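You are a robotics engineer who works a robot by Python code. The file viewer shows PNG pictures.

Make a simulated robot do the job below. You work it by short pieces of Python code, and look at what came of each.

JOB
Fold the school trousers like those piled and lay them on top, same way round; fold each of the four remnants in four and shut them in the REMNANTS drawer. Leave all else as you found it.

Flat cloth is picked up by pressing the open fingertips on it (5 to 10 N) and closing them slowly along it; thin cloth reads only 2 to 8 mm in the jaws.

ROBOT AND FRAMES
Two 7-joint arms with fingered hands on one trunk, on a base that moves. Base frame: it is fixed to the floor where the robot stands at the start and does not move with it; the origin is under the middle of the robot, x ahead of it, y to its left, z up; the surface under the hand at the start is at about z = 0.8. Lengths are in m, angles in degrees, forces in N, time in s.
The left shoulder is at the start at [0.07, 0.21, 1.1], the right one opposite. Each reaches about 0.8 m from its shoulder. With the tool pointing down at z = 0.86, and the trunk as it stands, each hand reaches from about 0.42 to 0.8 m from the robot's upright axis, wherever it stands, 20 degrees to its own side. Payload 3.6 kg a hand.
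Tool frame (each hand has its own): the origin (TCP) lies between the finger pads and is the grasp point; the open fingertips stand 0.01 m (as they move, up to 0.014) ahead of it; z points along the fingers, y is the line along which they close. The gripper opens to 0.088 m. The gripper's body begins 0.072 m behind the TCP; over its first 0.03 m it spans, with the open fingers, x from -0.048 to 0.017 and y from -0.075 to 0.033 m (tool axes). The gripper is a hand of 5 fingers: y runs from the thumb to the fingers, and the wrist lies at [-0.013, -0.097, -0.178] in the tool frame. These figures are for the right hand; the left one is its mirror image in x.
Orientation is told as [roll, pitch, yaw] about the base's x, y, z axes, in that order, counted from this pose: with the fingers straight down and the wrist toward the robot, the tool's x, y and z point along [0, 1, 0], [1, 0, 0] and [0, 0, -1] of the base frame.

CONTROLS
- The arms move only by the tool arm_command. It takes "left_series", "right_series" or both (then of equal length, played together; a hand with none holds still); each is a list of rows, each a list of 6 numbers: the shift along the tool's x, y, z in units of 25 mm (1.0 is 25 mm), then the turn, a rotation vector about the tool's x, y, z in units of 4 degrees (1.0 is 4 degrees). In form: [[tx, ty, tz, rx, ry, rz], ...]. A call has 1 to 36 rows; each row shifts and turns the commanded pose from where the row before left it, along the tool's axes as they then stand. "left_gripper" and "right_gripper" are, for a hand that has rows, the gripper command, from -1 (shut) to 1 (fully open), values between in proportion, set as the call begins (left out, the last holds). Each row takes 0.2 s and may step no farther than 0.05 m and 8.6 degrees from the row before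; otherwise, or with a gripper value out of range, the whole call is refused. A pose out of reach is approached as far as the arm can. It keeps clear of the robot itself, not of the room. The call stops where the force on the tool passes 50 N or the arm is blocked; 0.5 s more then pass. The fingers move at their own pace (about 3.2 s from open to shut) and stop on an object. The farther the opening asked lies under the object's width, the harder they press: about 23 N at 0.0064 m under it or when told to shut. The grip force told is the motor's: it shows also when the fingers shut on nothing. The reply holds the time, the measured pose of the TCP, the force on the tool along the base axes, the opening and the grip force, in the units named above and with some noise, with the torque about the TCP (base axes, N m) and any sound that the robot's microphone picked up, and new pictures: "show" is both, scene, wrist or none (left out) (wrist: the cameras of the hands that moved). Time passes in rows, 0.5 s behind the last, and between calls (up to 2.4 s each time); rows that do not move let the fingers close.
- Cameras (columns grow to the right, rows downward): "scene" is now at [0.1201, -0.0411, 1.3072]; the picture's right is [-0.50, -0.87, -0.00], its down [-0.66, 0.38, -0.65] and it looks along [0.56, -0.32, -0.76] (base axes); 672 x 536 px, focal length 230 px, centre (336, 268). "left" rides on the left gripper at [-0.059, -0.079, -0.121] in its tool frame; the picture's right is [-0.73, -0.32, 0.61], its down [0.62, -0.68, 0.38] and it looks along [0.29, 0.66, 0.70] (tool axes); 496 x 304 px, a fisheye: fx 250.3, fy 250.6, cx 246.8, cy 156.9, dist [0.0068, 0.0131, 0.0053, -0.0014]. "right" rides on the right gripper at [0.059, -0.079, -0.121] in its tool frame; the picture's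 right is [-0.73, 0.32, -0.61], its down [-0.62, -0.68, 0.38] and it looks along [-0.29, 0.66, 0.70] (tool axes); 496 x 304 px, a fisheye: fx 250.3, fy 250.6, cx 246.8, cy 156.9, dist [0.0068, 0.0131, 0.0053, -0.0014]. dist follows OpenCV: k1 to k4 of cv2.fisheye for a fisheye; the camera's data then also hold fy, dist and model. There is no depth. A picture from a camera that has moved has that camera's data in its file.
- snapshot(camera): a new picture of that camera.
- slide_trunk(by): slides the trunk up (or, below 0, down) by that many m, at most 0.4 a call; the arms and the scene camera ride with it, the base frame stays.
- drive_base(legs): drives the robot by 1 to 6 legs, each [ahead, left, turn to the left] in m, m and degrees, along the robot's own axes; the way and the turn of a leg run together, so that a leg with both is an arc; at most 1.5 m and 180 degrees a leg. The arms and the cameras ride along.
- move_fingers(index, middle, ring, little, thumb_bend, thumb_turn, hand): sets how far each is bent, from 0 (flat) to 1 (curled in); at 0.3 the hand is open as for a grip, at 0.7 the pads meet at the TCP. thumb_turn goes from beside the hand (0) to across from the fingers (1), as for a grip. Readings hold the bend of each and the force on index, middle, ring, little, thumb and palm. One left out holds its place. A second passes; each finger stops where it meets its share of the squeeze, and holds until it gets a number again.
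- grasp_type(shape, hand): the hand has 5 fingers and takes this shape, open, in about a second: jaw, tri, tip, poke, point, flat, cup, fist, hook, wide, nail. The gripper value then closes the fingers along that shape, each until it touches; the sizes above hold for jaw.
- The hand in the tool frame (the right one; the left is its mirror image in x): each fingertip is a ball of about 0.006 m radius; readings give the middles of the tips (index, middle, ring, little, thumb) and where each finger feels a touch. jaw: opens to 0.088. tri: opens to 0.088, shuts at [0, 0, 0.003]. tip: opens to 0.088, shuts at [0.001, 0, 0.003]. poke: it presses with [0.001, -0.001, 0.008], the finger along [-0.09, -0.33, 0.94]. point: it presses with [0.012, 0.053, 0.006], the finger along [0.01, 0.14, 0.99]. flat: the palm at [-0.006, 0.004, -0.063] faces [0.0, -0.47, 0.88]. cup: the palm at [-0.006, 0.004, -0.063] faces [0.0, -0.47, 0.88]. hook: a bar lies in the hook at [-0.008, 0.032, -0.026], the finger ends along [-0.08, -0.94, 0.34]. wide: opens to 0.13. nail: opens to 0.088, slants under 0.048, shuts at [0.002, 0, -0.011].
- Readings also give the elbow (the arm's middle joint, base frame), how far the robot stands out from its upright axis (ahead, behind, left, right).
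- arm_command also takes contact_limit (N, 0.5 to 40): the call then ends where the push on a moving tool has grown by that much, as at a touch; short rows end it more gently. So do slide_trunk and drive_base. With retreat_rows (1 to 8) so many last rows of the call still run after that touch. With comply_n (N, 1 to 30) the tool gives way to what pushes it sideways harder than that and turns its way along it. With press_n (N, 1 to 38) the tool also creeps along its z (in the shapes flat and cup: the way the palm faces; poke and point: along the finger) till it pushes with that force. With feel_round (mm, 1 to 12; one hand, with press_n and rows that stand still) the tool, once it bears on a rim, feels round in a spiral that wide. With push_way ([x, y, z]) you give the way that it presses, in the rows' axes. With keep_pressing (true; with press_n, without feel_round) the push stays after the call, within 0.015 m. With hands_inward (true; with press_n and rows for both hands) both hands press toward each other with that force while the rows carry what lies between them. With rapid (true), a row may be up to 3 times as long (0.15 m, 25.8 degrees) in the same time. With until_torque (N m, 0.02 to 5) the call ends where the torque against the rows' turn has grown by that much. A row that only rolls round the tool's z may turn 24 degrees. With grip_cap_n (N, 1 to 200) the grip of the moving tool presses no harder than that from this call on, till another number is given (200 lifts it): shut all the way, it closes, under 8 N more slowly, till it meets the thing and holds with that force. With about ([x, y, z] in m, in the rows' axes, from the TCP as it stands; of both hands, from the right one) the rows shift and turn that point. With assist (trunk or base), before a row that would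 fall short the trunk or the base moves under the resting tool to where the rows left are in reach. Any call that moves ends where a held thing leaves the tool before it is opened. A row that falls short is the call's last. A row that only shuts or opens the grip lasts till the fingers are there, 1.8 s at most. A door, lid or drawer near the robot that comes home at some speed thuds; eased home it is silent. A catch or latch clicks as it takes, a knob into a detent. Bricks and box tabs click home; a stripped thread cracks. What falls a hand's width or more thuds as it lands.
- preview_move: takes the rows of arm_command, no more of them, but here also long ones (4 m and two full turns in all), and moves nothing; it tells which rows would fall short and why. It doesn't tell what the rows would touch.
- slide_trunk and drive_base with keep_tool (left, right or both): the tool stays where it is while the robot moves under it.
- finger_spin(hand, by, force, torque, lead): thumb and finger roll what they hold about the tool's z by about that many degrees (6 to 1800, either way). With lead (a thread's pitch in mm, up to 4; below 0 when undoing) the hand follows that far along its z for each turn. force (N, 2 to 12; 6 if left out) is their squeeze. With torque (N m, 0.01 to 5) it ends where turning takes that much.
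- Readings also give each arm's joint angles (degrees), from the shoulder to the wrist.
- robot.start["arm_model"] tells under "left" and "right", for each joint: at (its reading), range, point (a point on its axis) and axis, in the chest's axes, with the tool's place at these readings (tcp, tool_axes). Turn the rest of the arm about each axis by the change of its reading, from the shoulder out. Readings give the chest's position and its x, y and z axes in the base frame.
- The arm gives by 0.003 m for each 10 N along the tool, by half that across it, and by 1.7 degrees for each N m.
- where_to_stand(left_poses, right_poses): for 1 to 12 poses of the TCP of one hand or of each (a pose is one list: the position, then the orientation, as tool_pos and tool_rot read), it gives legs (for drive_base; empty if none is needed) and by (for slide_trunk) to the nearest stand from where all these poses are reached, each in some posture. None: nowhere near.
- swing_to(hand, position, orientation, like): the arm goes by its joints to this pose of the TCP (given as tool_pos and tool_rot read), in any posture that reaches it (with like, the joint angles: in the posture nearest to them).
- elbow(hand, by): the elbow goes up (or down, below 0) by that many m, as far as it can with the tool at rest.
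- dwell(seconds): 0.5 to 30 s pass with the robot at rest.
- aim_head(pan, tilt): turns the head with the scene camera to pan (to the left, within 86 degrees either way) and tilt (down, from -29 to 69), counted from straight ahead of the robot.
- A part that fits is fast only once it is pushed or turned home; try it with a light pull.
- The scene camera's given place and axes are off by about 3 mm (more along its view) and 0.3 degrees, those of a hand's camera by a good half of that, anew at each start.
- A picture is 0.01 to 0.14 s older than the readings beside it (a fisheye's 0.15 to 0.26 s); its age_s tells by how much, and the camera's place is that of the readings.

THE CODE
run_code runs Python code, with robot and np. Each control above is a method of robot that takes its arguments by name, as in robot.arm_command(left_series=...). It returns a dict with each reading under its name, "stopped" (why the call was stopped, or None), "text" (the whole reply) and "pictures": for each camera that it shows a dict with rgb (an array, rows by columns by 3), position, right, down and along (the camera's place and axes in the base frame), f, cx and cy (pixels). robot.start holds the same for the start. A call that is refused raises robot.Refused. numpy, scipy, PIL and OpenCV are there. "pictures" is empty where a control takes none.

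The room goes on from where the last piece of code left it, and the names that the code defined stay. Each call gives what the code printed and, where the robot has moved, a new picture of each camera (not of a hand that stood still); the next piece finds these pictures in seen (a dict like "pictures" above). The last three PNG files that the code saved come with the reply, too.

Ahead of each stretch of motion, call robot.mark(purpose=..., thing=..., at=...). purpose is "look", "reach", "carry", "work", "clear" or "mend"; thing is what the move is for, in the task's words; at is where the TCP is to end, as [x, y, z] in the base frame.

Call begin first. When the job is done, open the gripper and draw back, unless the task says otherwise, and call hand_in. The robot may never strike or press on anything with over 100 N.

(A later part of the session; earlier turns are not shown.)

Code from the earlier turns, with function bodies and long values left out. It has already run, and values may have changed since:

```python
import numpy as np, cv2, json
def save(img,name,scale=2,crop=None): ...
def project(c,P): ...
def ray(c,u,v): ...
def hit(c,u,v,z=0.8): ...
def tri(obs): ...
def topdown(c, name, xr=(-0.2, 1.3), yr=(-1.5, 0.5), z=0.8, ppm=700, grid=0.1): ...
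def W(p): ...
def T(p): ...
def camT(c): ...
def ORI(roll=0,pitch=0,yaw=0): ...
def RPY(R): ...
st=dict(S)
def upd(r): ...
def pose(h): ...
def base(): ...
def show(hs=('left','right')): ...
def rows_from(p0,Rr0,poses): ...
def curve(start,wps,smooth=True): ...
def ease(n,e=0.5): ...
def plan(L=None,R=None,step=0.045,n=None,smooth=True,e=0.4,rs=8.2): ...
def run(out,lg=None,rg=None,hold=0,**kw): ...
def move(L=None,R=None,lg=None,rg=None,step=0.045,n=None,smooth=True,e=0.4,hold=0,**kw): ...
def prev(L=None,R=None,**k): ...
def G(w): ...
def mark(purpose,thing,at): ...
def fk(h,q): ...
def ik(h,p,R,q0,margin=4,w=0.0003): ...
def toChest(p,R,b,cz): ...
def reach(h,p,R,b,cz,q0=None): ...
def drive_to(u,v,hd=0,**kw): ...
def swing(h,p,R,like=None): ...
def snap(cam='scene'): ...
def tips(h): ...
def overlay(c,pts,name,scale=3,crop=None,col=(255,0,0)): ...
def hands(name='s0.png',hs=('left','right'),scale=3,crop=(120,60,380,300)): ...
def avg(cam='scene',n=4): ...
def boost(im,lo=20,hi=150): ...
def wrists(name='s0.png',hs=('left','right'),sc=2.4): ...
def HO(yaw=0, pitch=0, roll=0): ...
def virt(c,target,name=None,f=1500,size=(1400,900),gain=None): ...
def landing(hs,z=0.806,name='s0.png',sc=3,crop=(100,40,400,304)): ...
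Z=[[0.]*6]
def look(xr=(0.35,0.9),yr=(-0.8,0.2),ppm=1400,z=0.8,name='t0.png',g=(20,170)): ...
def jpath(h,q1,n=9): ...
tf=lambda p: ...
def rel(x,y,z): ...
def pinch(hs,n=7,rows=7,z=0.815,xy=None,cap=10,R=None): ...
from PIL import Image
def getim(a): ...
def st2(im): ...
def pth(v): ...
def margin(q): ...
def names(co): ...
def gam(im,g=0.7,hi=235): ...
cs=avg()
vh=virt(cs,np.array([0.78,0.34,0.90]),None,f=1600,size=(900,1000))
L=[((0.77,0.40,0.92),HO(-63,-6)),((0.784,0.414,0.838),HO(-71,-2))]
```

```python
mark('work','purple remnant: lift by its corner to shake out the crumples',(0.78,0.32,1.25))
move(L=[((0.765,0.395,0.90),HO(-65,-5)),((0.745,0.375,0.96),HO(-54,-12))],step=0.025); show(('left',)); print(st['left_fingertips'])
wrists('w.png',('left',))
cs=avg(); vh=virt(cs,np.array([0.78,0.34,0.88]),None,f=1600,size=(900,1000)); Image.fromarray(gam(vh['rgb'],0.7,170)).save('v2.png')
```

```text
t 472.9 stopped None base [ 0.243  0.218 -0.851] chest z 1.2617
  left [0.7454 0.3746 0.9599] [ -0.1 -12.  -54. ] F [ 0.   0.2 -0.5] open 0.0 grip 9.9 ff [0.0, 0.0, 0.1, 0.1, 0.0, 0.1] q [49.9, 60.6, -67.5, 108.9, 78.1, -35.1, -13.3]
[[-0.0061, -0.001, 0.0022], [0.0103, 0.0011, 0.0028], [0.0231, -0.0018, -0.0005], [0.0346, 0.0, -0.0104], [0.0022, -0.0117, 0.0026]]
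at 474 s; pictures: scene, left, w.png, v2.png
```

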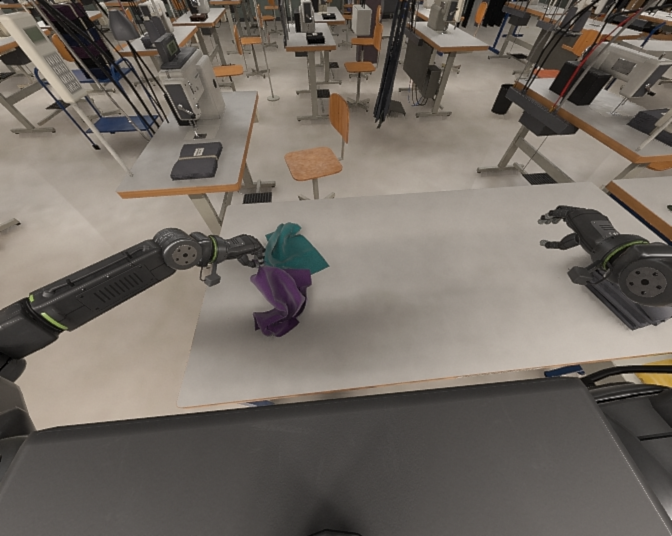

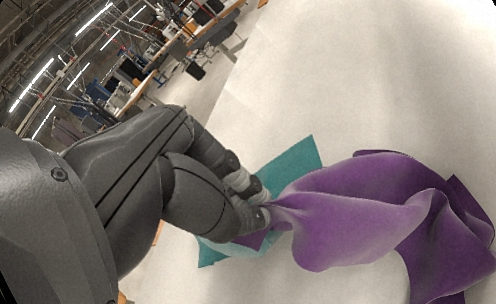

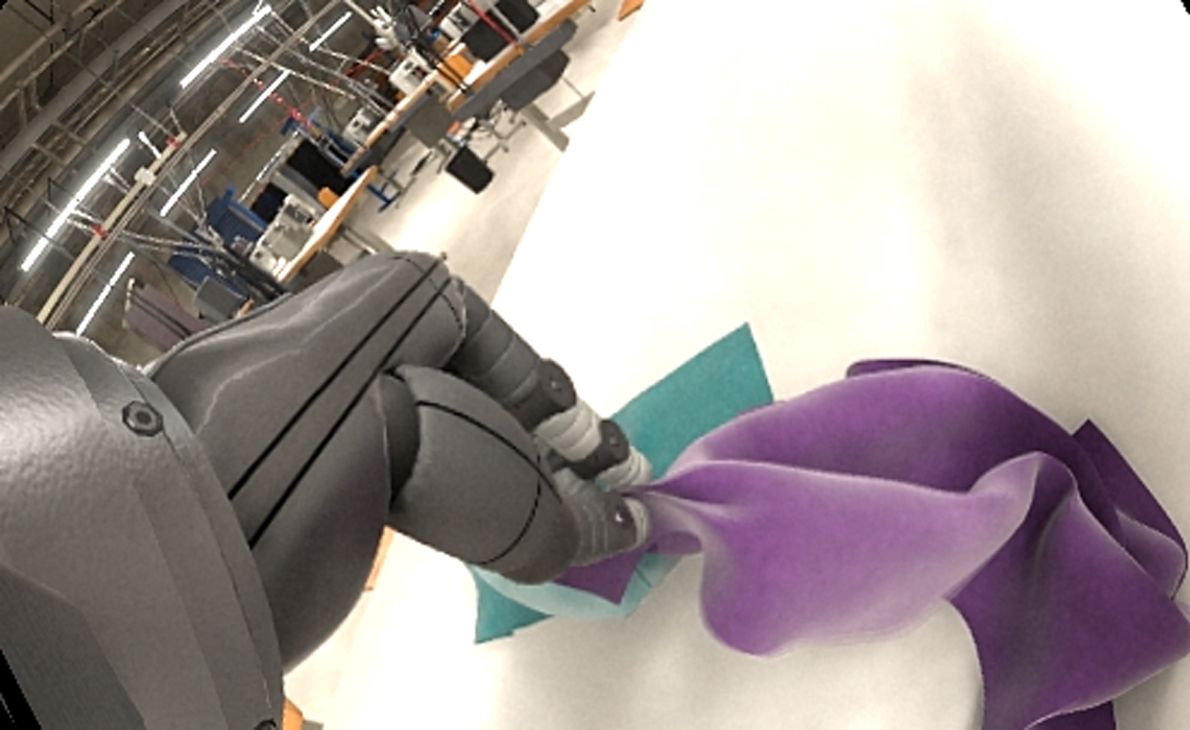

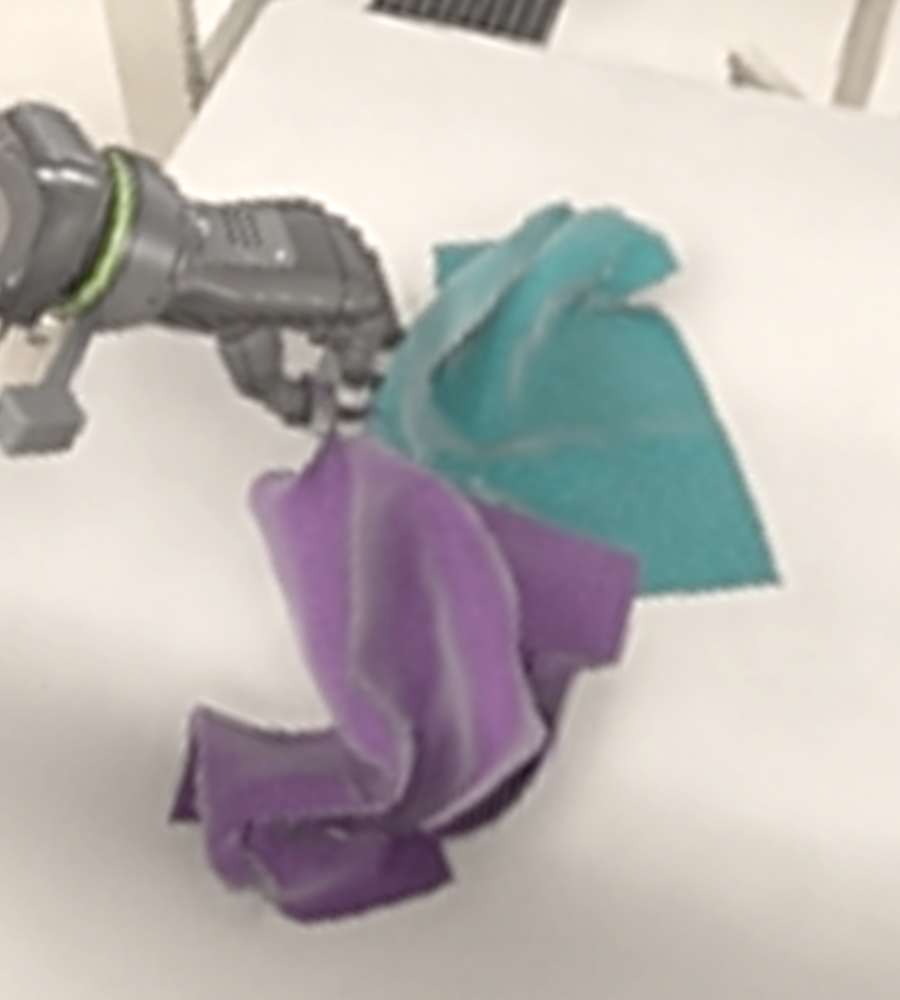

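```python
cl=avg('left',16); cs=avg('scene',16)
P=pose('left')[0]
v1=virt(cl,P-[0,0,0.01],None,f=1500,size=(1000,800)); Image.fromarray(gam(v1['rgb'],0.6,200)).save('v.png')
vh=virt(cs,P-[0,0,0.03],None,f=3500,size=(1000,900)); Image.fromarray(gam(vh['rgb'],0.7,160)).save('v2.png')
```

```text
at 474 s; pictures: v.png, v2.png
```

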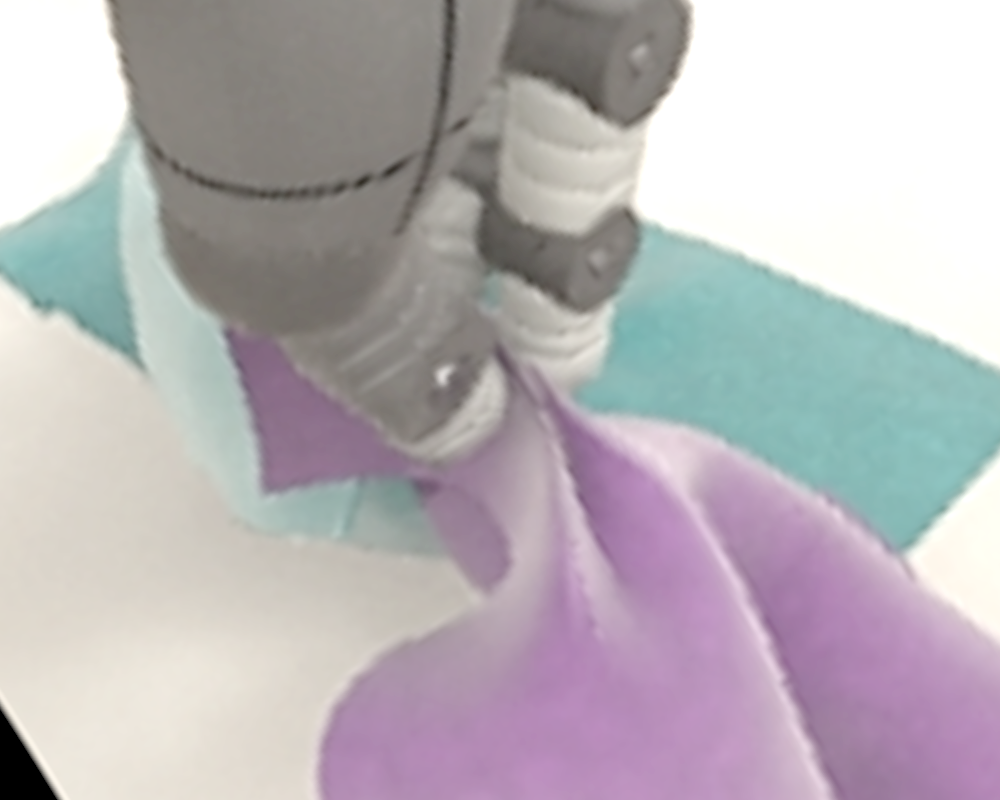

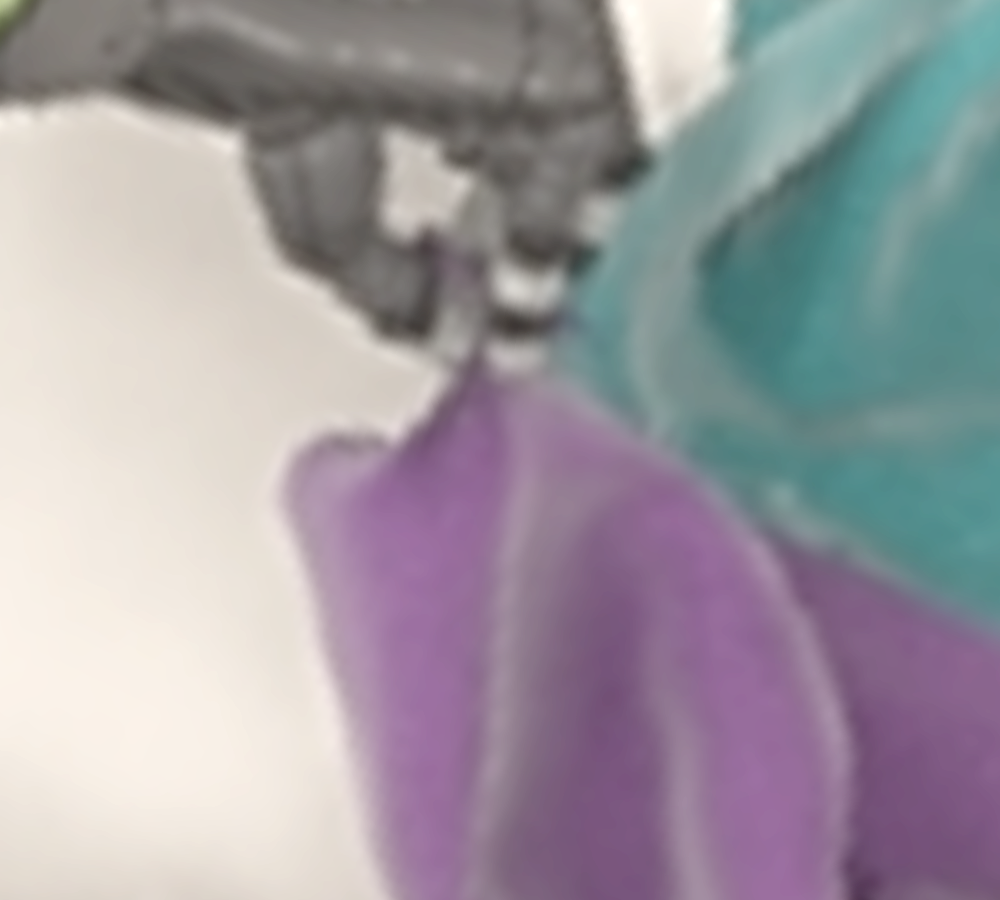

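```python
L=[((0.725,0.33,1.03),HO(-38,-22)),((0.725,0.27,1.12),HO(-22,-38))]
r=prev(L,None); print(r['text'][:60])
move(L=L,step=0.03); show(('left',)); print(st['left_fingertips'][4])
wrists('w.png',('left',))
cs=avg(); vh=virt(cs,np.array([0.76,0.30,0.95]),None,f=1300,size=(900,1000)); Image.fromarray(gam(vh['rgb'],0.7,170)).save('v2.png')
```

```text
6 rows: every row is in reach
left fingertips at the last pose, as now bent (base frame): [[0.77, -0.01, 1.118], [0.782, 0.0, 1.118], [0.788, 0.013, 1.119], [0.793, 0.025, 1.128], [0.77, 0.001, 1.111]]
every row is in reach
left fingertips at the last pose, as n
t 476.1 stopped None base [ 0.243  0.217 -0.851] chest z 1.2625
  left [0.7253 0.2701 1.1205] [ -0.3 -37.9 -21.7] F [-0.7 -0.7 -0.3] open 0.0 grip 9.9 ff [0.0, 0.0, 0.0, 0.1, 0.1, 0.0] q [39.5, 41.7, -51.7, 140.1, 3.8, -70.3, 55.1]
[0.0022, -0.0117, 0.0026]
at 477 s; pictures: scene, left, w.png, v2.png
```

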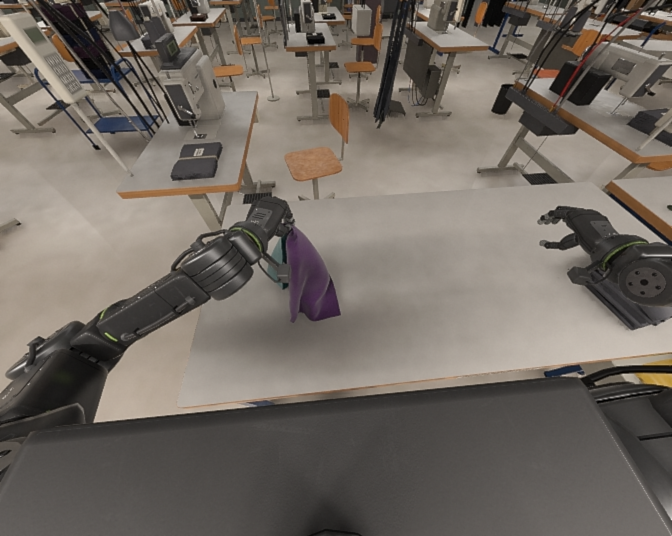

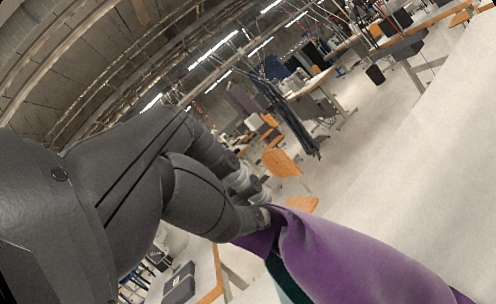

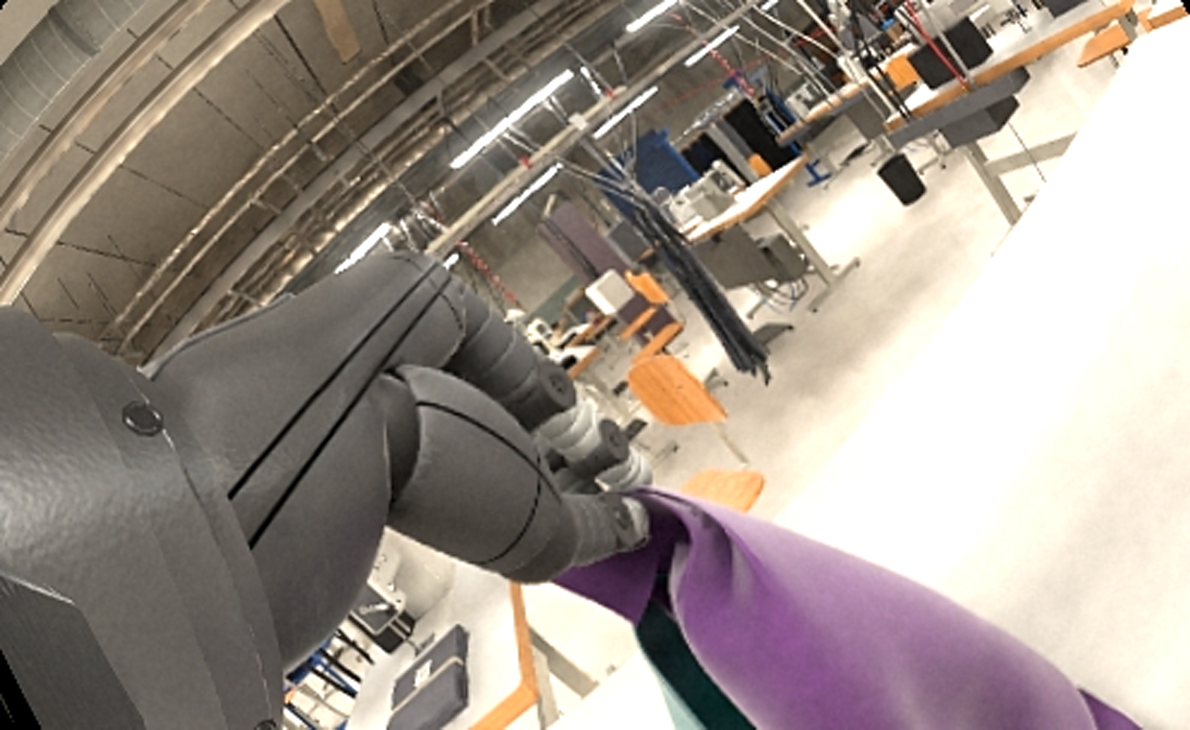

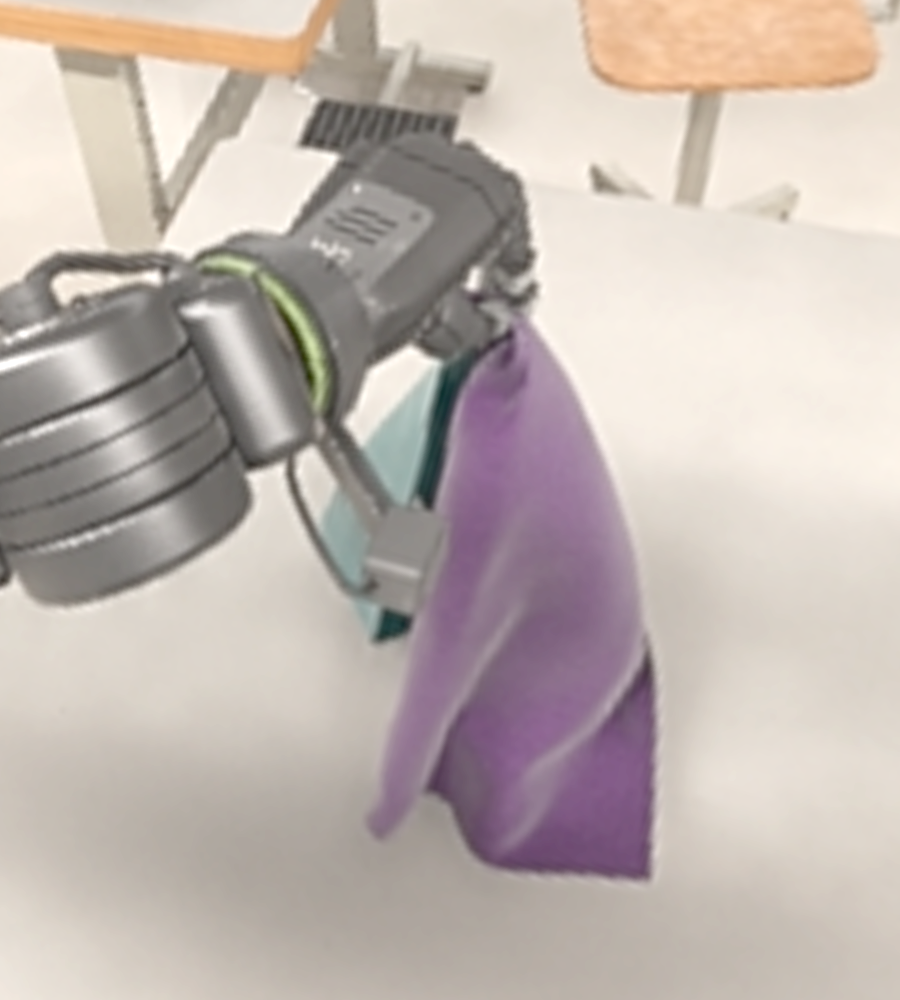

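```python
for p,Rm in (((0.72,0.02,0.98),HO(0,0,75)),((0.70,0.15,0.92),HO(0,0,75)),((0.70,0.20,0.90),HO(0,0,60))):
    for q00 in ([20,30,-40,100,-40,-20,20],[20,30,-40,100,100,20,-60.]):
        q,e,el=reach('right',p,Rm,base(),1.262,np.array(q00,float)); print(p,q,e,el)
q1,e,el=reach('right',(0.72,0.02,0.98),HO(0,0,75),base(),1.262,np.array([20,30,-40,100,-40,-20,20.]))
jpath('right',q1)
```

```text
(0.72, 0.02, 0.98) [  2.  49. -17.  99. 123. -36.  -0.] 0.0 [ 0.1  -0.43  1.06]
(0.72, 0.02, 0.98) [ 10.  59. -33.  99. 145. -28. -15.] 0.0 [ 0.12 -0.46  1.1 ]
(0.7, 0.15, 0.92) [  1.  32. -26. 100.  99. -26.   8.] 0.0 [ 0.1  -0.36  1.  ]
(0.7, 0.15, 0.92) [ 14.  45. -49. 100. 137. -11. -17.] 0.0 [ 0.14 -0.41  1.04]
(0.7, 0.2, 0.9) [ 14.  35. -46. 105.  44. -22.  60.] 0.0 [ 0.15 -0.37  1.01]
(0.7, 0.2, 0.9) [ 42.  45. -85. 105. 160.  15. -34.] 0.0 [ 0.23 -0.41  1.09]
  tcp [ 0.655 -0.27   1.104] rpy [ -1. -35.  -6.] wrist [ 0.47 -0.26  1.19] elbow [ 0.35 -0.23  1.46]
  tcp [ 0.666 -0.248  1.057] rpy [ 10. -30. -11.] wrist [ 0.49 -0.26  1.16] elbow [ 0.34 -0.26  1.41]
  tcp [ 0.677 -0.218  1.019] rpy [ 19. -24. -14.] wrist [ 0.51 -0.25  1.13] elbow [ 0.33 -0.28  1.36]
  tcp [ 0.688 -0.181  0.991] rpy [ 28. -18. -15.] wrist [ 0.53 -0.24  1.11] elbow [ 0.33 -0.3   1.31]
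  tcp [ 0.698 -0.141  0.971] rpy [ 37. -12. -14.] wrist [ 0.55 -0.22  1.08] elbow [ 0.33 -0.3   1.26]
  tcp [ 0.707 -0.099  0.962] rpy [ 46.  -7. -12.] wrist [ 0.57 -0.21  1.06] elbow [ 0.33 -0.29  1.2 ]
  tcp [ 0.713 -0.056  0.961] rpy [55. -3. -9.] wrist [ 0.59 -0.19  1.05] elbow [ 0.33 -0.28  1.15]
  tcp [ 0.716 -0.016  0.967] rpy [65. -1. -5.] wrist [ 0.61 -0.17  1.03] elbow [ 0.33 -0.25  1.1 ]
  tcp [0.716 0.022 0.979] rpy [75.  0.  1.] wrist [ 0.62 -0.15  1.01] elbow [ 0.34 -0.22  1.06]
at 477 s; pictures: none, as the robot has not moved
```

```python
L=[((0.765,0.265,1.17),HO(-18,-48)),((0.79,0.26,1.225),HO(-15,-58))]
r=prev(L,None); print(r['text'][:200])
if 'every row' in r['text']:
    move(L=L,step=0.025)
    mark('reach','purple remnant: second corner',(0.70,0.02,0.97))
    swing('right',np.array([0.70,0.02,0.97]),HO(0,0,75),like=[2,49,-17,99,123,-36,0]); show(('left','right'))
    cs=avg(); vh=virt(cs,np.array([0.79,0.26,1.0]),None,f=1300,size=(900,1000)); Image.fromarray(gam(vh['rgb'],0.7,170)).save('v2.png')
    cr=avg('right',8); vr=virt(cr,np.array([0.79,0.26,0.98]),None,f=800,size=(900,1000)); Image.fromarray(gam(vr['rgb'],0.65,170)).save('v.png')
```

```text
4 rows: every row is in reach
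left fingertips at the last pose, as now bent (base frame): [[0.827, -0.044, 1.223], [0.838, -0.032, 1.224], [0.843, -0.019, 1.223], [0.844, -0.005, 1.23], [0.828, -0.034, 1.214]]
every row is in reach
left fingertips at the last pose, as now bent (base frame): [[0.827, -0.044, 1.223], [0.838, -0.032, 1.224], [0.843, -0.019, 1.223], [0.844, -0.005, 1.23], [0.828, -0.034, 1.214]
t 482.6 stopped None base [ 0.243  0.218 -0.851] chest z 1.262
  left [0.7895 0.2593 1.2247] [  0.2 -58.2 -15.3] F [-1.6 -1.5 -0.3] open 0.0 grip 9.5 ff [0.0, 0.0, 0.0, 0.1, 0.0, 0.1] q [46.4, 31.9, -48.7, 131.5, -12.1, -66.5, 56.4]
  right [0.6998 0.0195 0.9701] [74.9 -0.1  0.1] F [-0.5  0.9  0. ] open 0.032 grip 0.1 ff [0.0, 0.0, 0.0, 0.1, 0.0, 0.0] q [-3.9, 49.6, -14.1, 102.3, 124.4, -34.3, -2.9]
at 483 s; pictures: scene, right, left, v2.png, v.png
```

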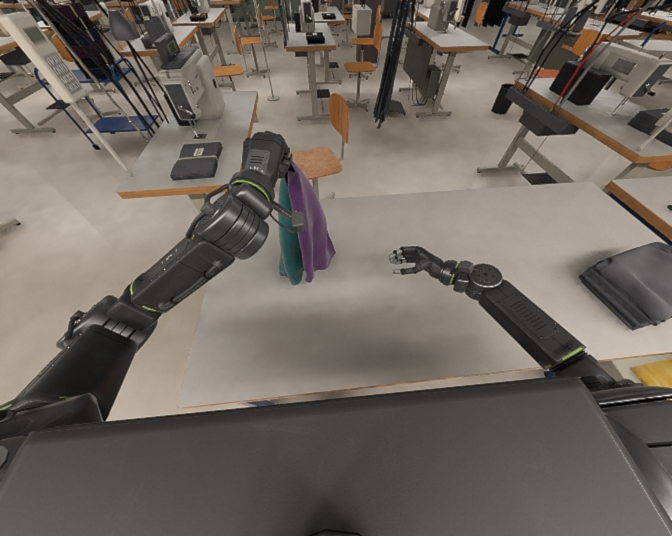

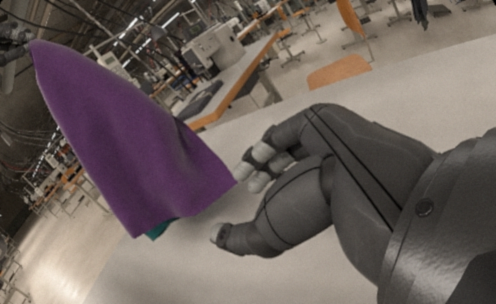

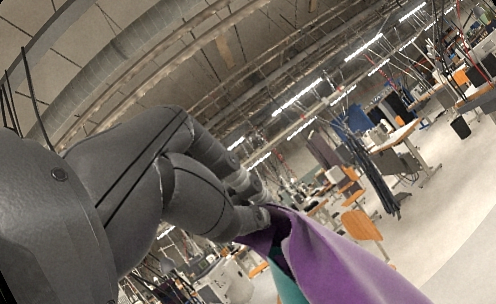

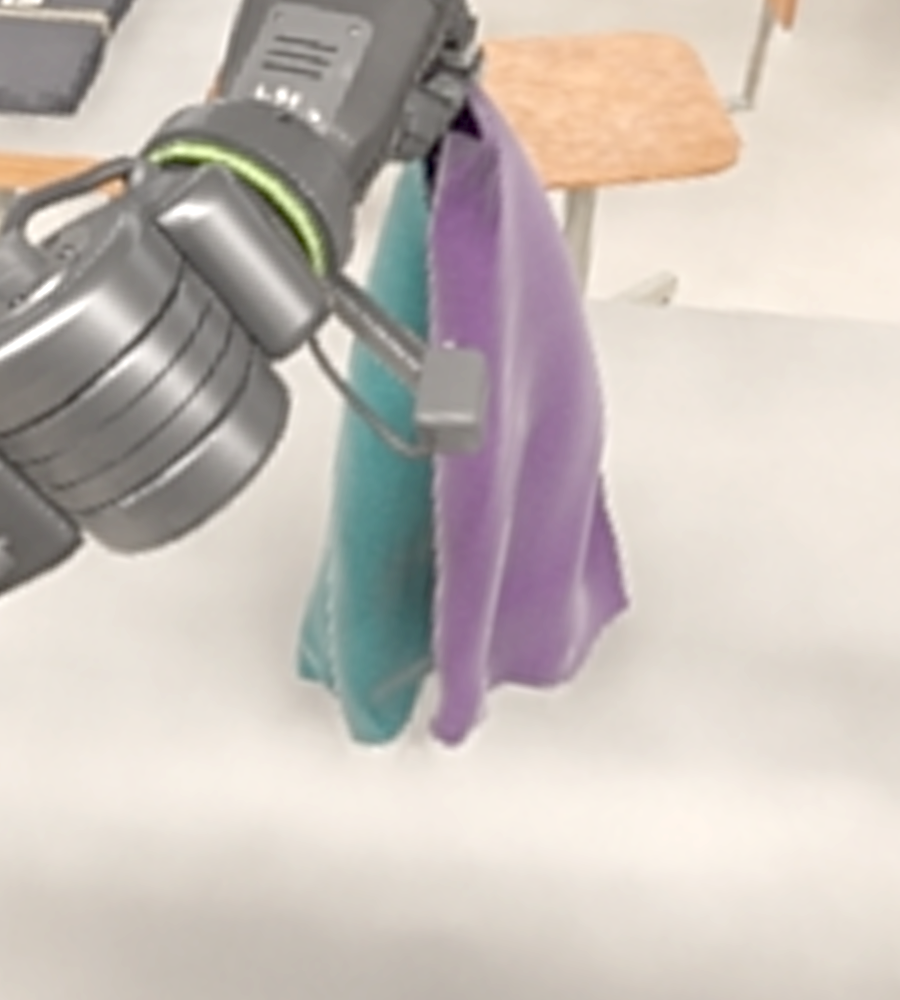

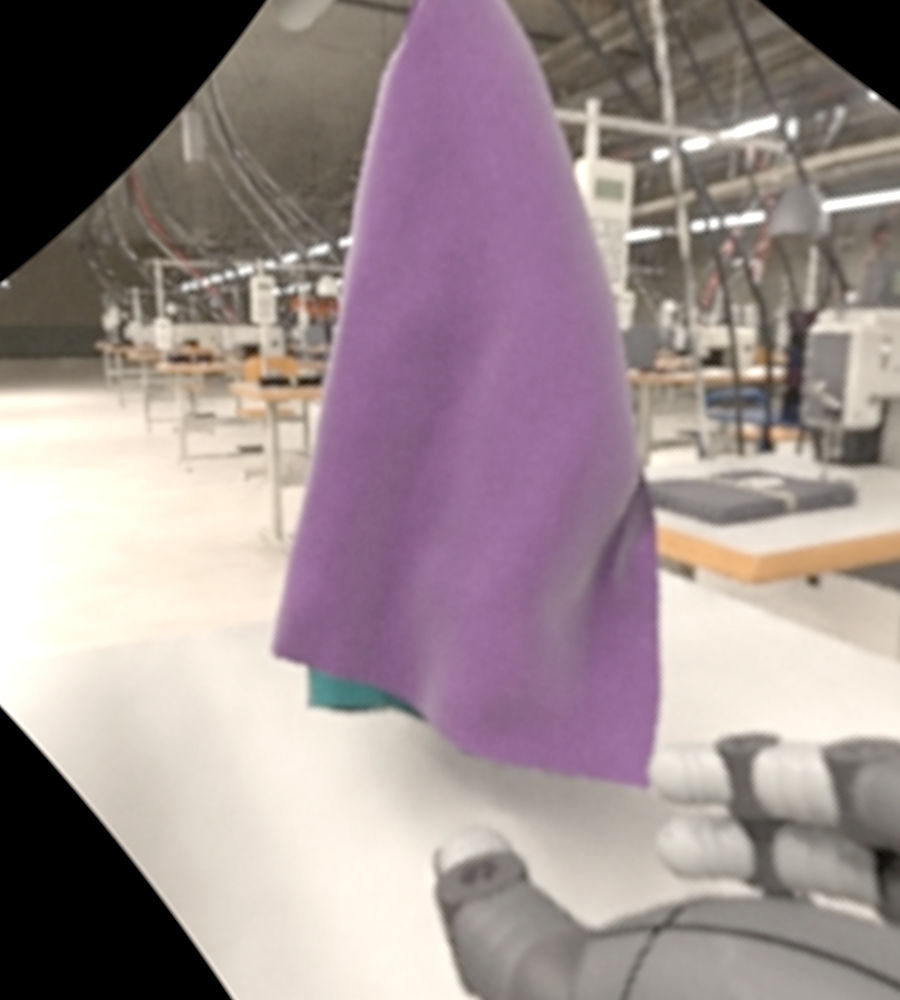

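```python
C=tri([(vr,648,787),(vh,628,603)]);print('C',C)
print('kink',tri([(vr,470,757),(vh,565,684)]))
print('near',tri([(vr,275,652),(vh,452,745)]))
print('up',tri([(vr,650,480),(vh,602,470)]))
print('teal',tri([(vr,310,707),(vh,372,743)]))
```

```text
C (array([0.84012253, 0.16305726, 0.86750372]), [array([ 4.2, -3.6]), array([-1.1,  4. ])])
kink (array([0.76941708, 0.19578624, 0.8825448 ]), [array([ 3.3, -3. ]), array([-0.5,  3.5])])
near (array([0.69986239, 0.24818573, 0.92327047]), [array([ 2.5, -2. ]), array([-0.2,  2.9])])
up (array([0.83857209, 0.18349827, 0.99233714]), [array([-17.8,  13.8]), array([  9. , -16.2])])
teal (array([0.72767349, 0.29390824, 0.87150757]), [array([ 2.7, -2.3]), array([-0.3,  3.4])])
at 483 s; pictures: none, as the robot has not moved
```

```python
L=[((0.775,0.26,1.24),HO(-40,-58)),((0.755,0.26,1.25),HO(-65,-58))]
Rr=[((0.72,0.05,0.94),HO(8,0,78)),((0.74,0.085,0.915),HO(15,0,80))]
r=prev(L,Rr+[((0.72,0.17,0.91),HO(15,0,80))]); print(r['text'][:100])
if 'every row' in r['text']:
    move(L=L,R=Rr,step=0.012,rg=G(0.06),hold=3); show(('left','right'))
    cs=avg(); vh=virt(cs,np.array([0.74,0.19,0.95]),None,f=1600,size=(1000,900)); Image.fromarray(gam(vh['rgb'],0.7,170)).save('v2.png')
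    cr=avg('right',8); vr=virt(cr,np.array([0.73,0.19,0.93]),None,f=700,size=(900,900)); Image.fromarray(gam(vr['rgb'],0.65,170)).save('v.png')
```

```text
8 rows: every row is in reach
left fingertips at the last pose, as now bent (base frame): [[0.792, -0.027, 1.248], [0.808, -0.027, 1.25], [0.821, -0.022, 1.249], [0.832, -0.014, 1.256], [0.8, -0.022, 1.239]]
right fingertips at the last pose, as now bent (base frame): [[0.756, -0.096, 0.914], [0.756, -0.097, 0.9], [0.756, -0.102, 0.887], [0.756, -0.116, 0.876], [0.711, -0.092, 0.91]]
every row is in reach
left fingertips at the last pose, as now bent (base frame): [[0.792, -0.027, 1
t 485.9 stopped None base [ 0.243  0.218 -0.851] chest z 1.262
  left [0.7547 0.2605 1.2501] [ -0.3 -57.8 -64.7] F [-0.9  2.3 -1.9] open 0.0 grip 9.6 ff [0.0, 0.0, 0.0, 0.0, 0.0, 0.1] q [96.5, 60.3, -97.4, 116.8, 46.8, 11.2, 45.5]
  right [0.7405 0.0859 0.9147] [79.9  0.  14.9] F [-0.5  0.7  0.1] open 0.0607 grip 0.0 ff [0.0, 0.0, 0.1, 0.0, 0.0, 0.0] q [16.8, 31.6, -25.1, 73.0, 123.7, -56.2, -14.1]
at 487 s; pictures: scene, right, left, v2.png, v.png
```

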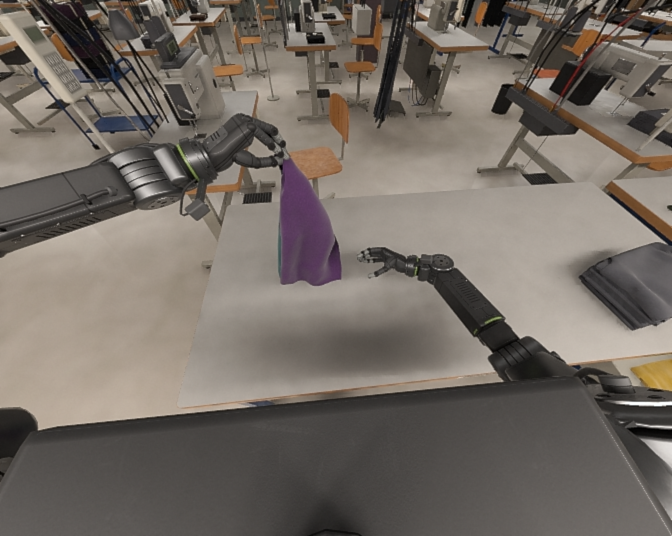

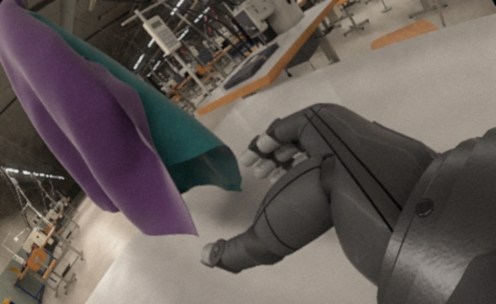

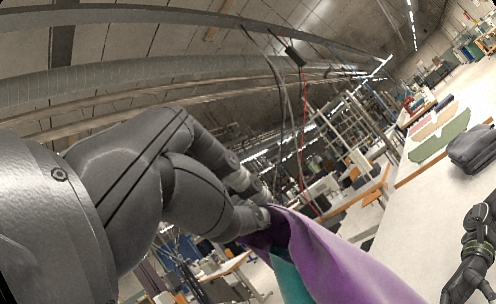

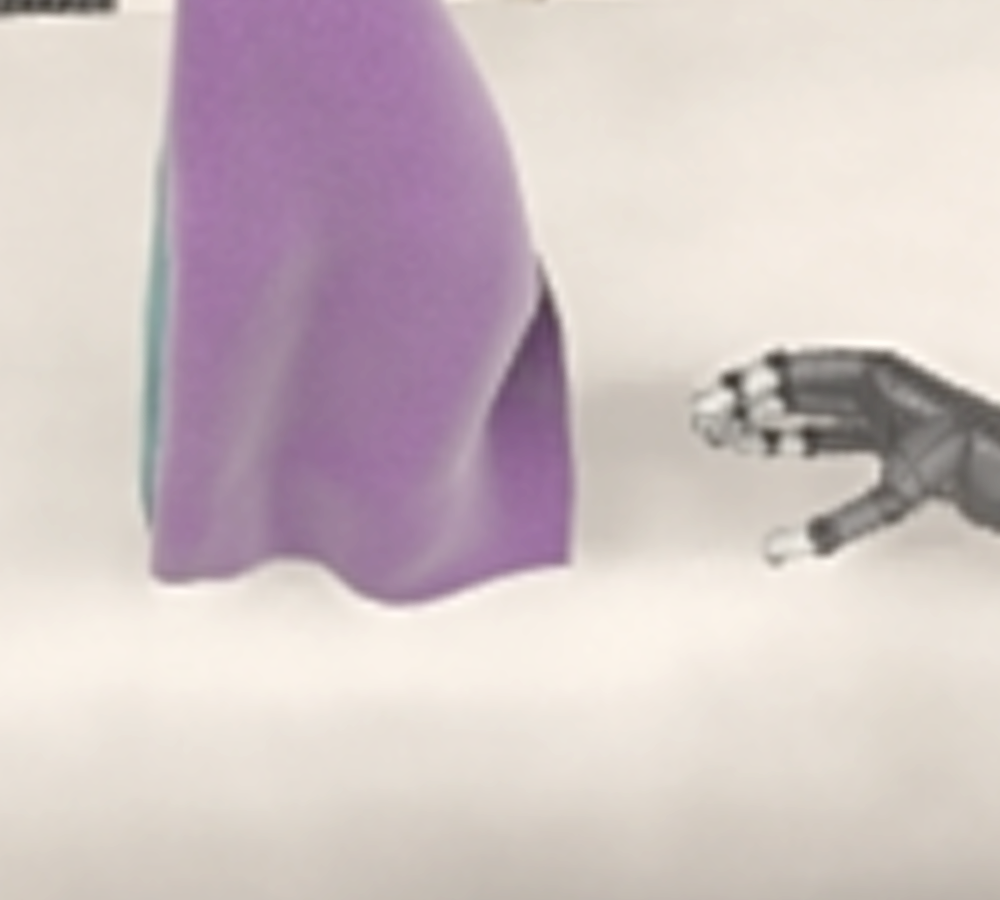

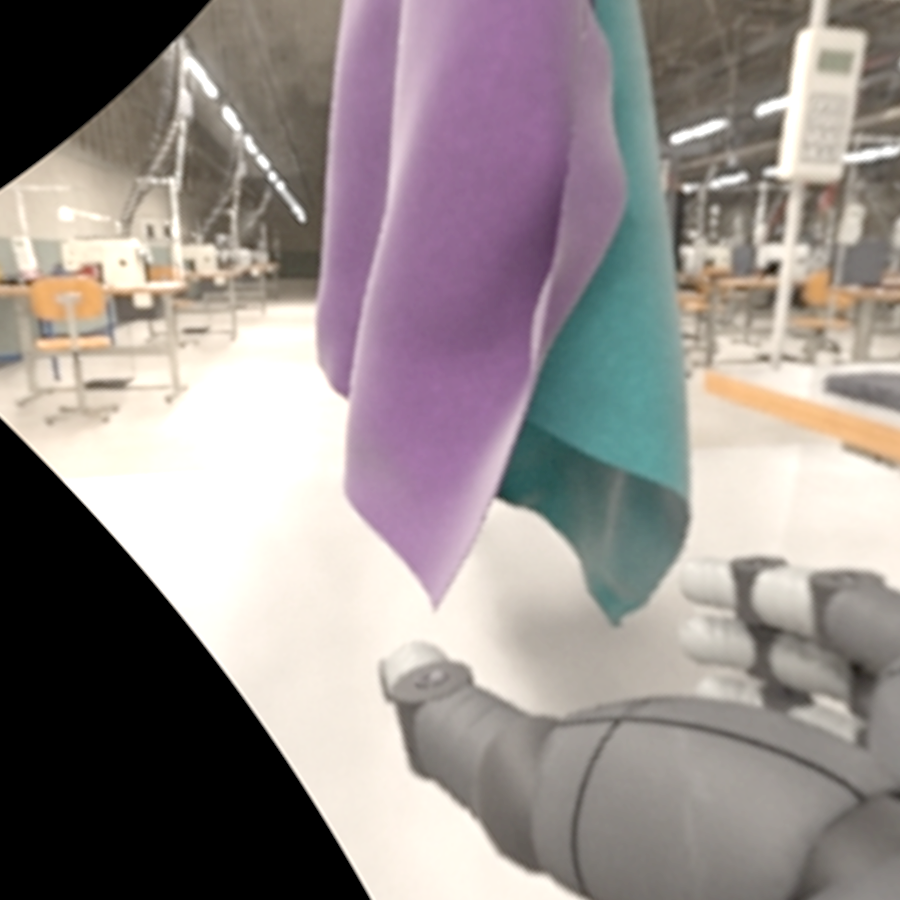

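```python
print('C',tri([(vr,436,610),(vh,570,565)]))
print('bulge',tri([(vr,346,492),(vh,400,604)]))
def along(cA,pA,cB,curve):
    # point on polyline (in cB) that best matches the ray of pA
    best=None
    cv=np.array(curve,float)
    for i in range(len(cv)-1):
        for s in np.linspace(0,1,25):
            pB=cv[i]*(1-s)+cv[i+1]*s
            P,res=tri([(cA,*pA),(cB,*pB)]); e=sum(np.linalg.norm(x) for x in res)
            if best is None or e<best[0]: best=(round(e,1),P.round(4),pB.round())
    return best
for pA in ((470,550),(500,485),(530,380)): print(along(vr,pA,vh,[(570,565),(576,480),(570,360),(540,255)]))
for pA in ((405,560),(375,525)): print(along(vr,pA,vh,[(570,565),(510,572),(450,595),(400,604)]))
```

```text
C (array([0.7223118 , 0.16095883, 0.88652624]), [array([ 4.9, -3.6]), array([0.9, 4.4])])
bulge (array([0.69631936, 0.23213494, 0.90389597]), [array([ 4.7, -3.3]), array([1.2, 5.6])])
(np.float64(0.4), array([0.7315, 0.1602, 0.9057]), array([573., 526.]))
(np.float64(0.8), array([0.7403, 0.1589, 0.9268]), array([576., 480.]))
(np.float64(0.0), array([0.7493, 0.1607, 0.9586]), array([573., 415.]))
(np.float64(0.9), array([0.716 , 0.2124, 0.8802]), array([450., 595.]))
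(np.float64(5.4), array([0.7055, 0.2121, 0.8961]), array([450., 595.]))
at 487 s; pictures: none, as the robot has not moved
```

```python
mark('reach','purple remnant: second corner',(0.727,0.184,0.908))
move(R=[((0.735,0.14,0.912),HO(15,0,80)),((0.727,0.184,0.908),HO(15,0,80))],step=0.018,rg=G(0.045))
cr=avg('right',3); Image.fromarray(gam(cr['rgb'],0.65,170)).resize((992,608),Image.LANCZOS).save('v1.png')
upd(robot.arm_command(right_series=Z*6,right_gripper=-1,grip_cap_n=11)); show(('right',)); print(st['right_fingertips'])
cr=avg('right',6); Image.fromarray(gam(cr['rgb'],0.65,170)).resize((1240,760),Image.LANCZOS).save('v.png')
cs=avg(); vh=virt(cs,np.array([0.74,0.19,0.95]),None,f=1600,size=(1000,900)); Image.fromarray(gam(vh['rgb'],0.7,170)).save('v2.png')
```

```text
t 492.0 stopped None base [ 0.243  0.218 -0.851] chest z 1.2617
  right [0.7273 0.1838 0.909 ] [79.9  0.  14.8] F [-0.8  0.4  0. ] open 0.0 grip 11.0 ff [0.0, 0.0, 0.0, 0.0, 0.0, 0.0] q [15.9, 25.3, -32.5, 79.8, 117.0, -43.7, -9.8]
[[0.007, 0.0051, 0.005], [-0.0104, -0.0006, 0.0035], [-0.0232, -0.0025, 0.0], [-0.0358, -0.0007, -0.0098], [0.0004, -0.0063, 0.0034]]
at 493 s; pictures: scene, right, v1.png, v.png, v2.png
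```

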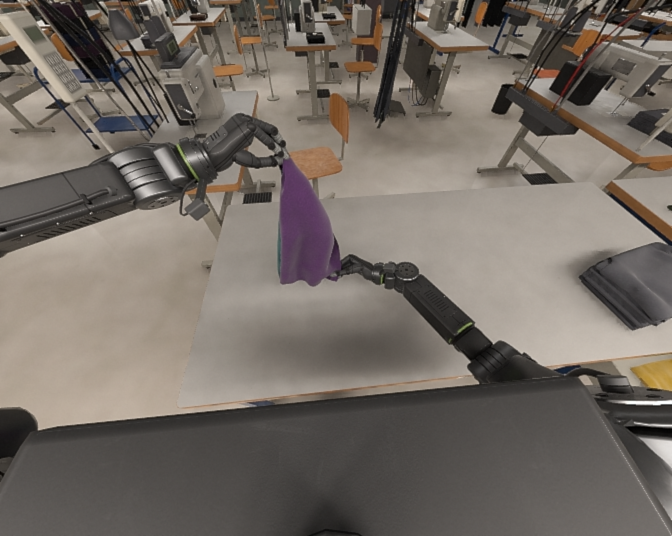

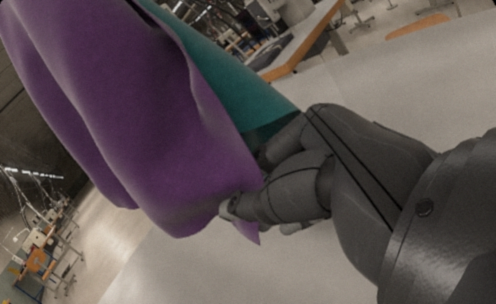

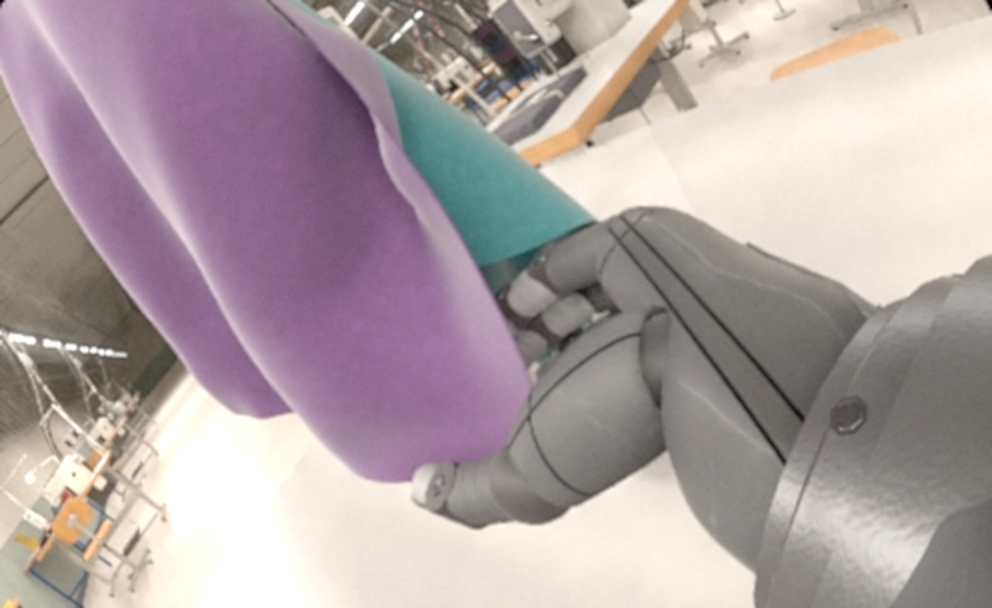

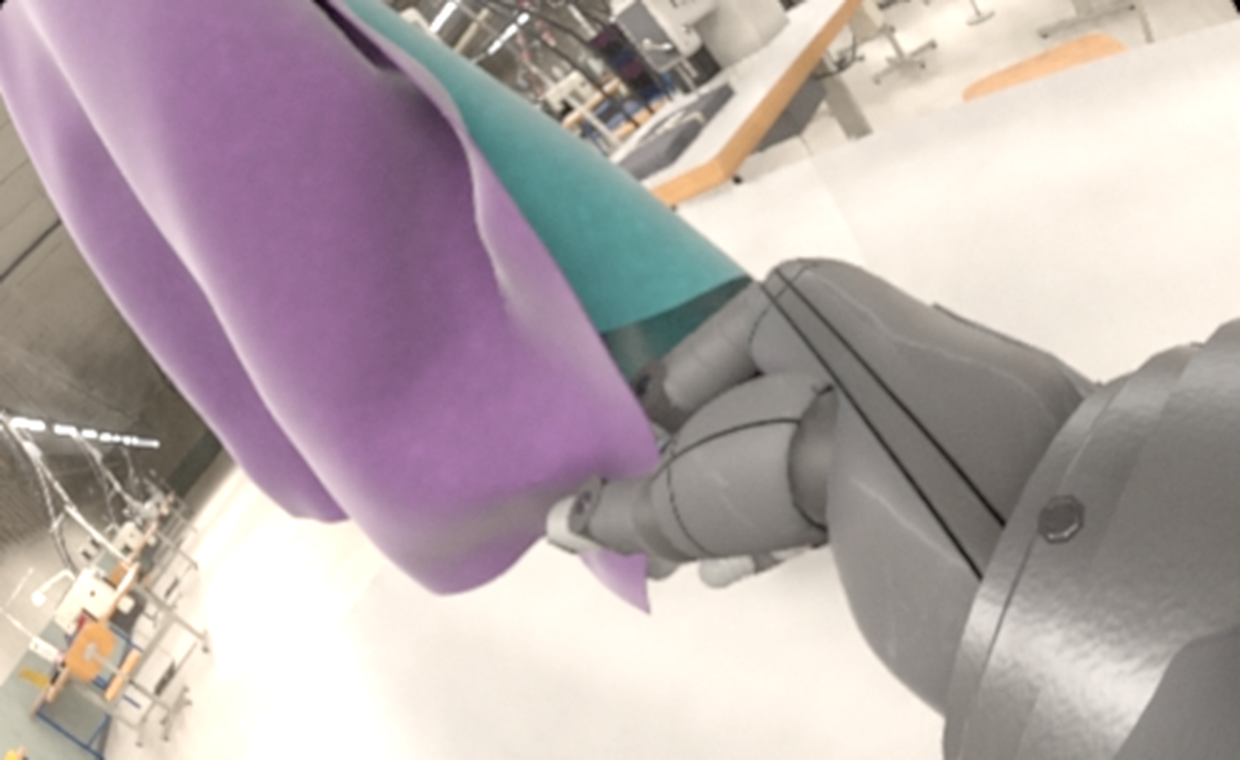

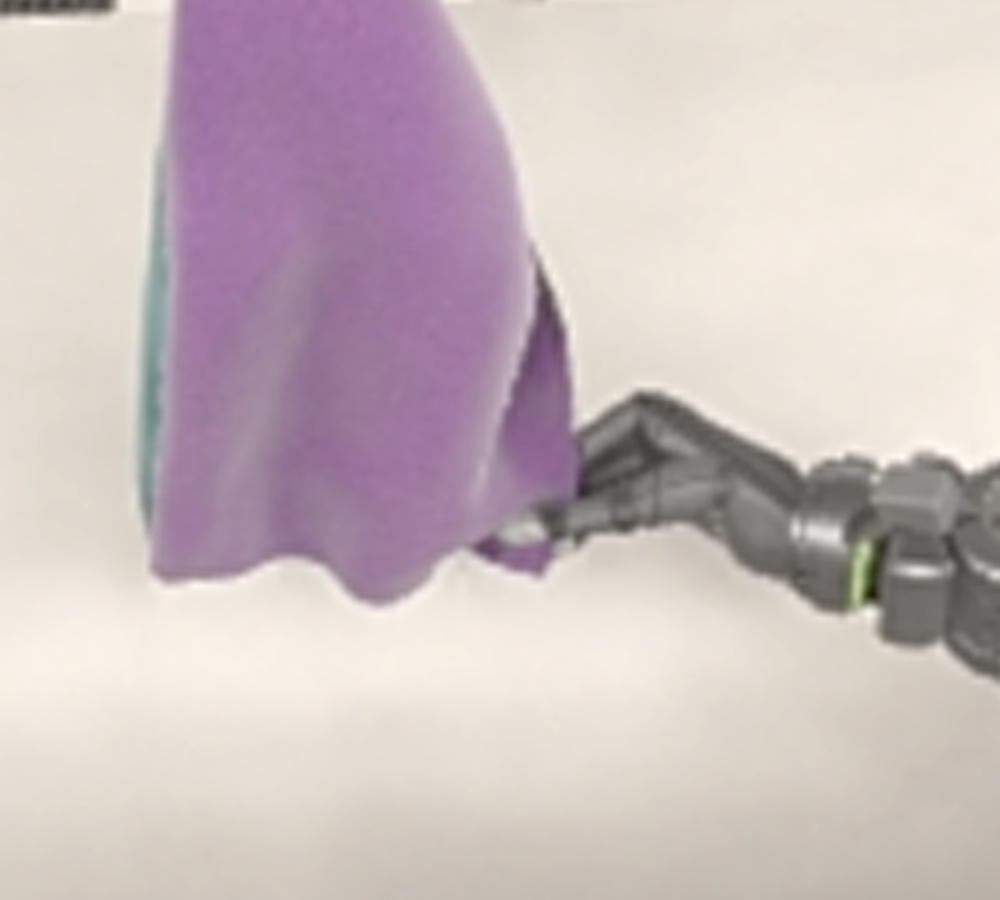

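```python
L=[((0.765,0.285,1.19),HO(-65,-52)),((0.76,0.345,1.08),HO(-65,-36)),((0.735,0.43,0.93),HO(-65,-15)),((0.71,0.49,0.845),HO(-65,-4)),((0.705,0.505,0.82),HO(-65,-2))]
Rr=[((0.70,0.155,0.93),HO(15,0,68)),((0.685,0.145,0.98),HO(12,-6,48)),((0.69,0.18,1.01),HO(10,-12,28)),((0.695,0.225,1.01),HO(10,-15,16)),((0.695,0.24,1.0),HO(10,-15,14))]
r=prev(L,Rr,step=0.025); print(r['text'][:300])
```

```text
25 rows: every row is in reach
left fingertips at the last pose, as now bent (base frame): [[0.834, 0.221, 0.818], [0.851, 0.22, 0.817], [0.863, 0.224, 0.82], [0.875, 0.223, 0.831], [0.842, 0.231, 0.817]]
right fingertips at the last pose, as now bent (base frame): [[0.741, -0.017, 0.999], [0.733, -0.032, 0.995], [0.73, -0.045, 0.994], [0.727, -0.06, 1.001], [0.73, -0.021, 0.995]]
every row is in reach
left fingertips at the last pose, as now bent (base frame): [[0.834, 0.221, 0.818], [0.851, 0.22, 0.817], [0.863, 0.224, 0.82], [0.875, 0.223, 0.831], [0.842, 0.231, 0.817]]
right fingertips at the last pose, as now bent (base frame): [[0.741, -0.017, 0.999], [0.733, -0.032, 0.
at 493 s; pictures: scene
```

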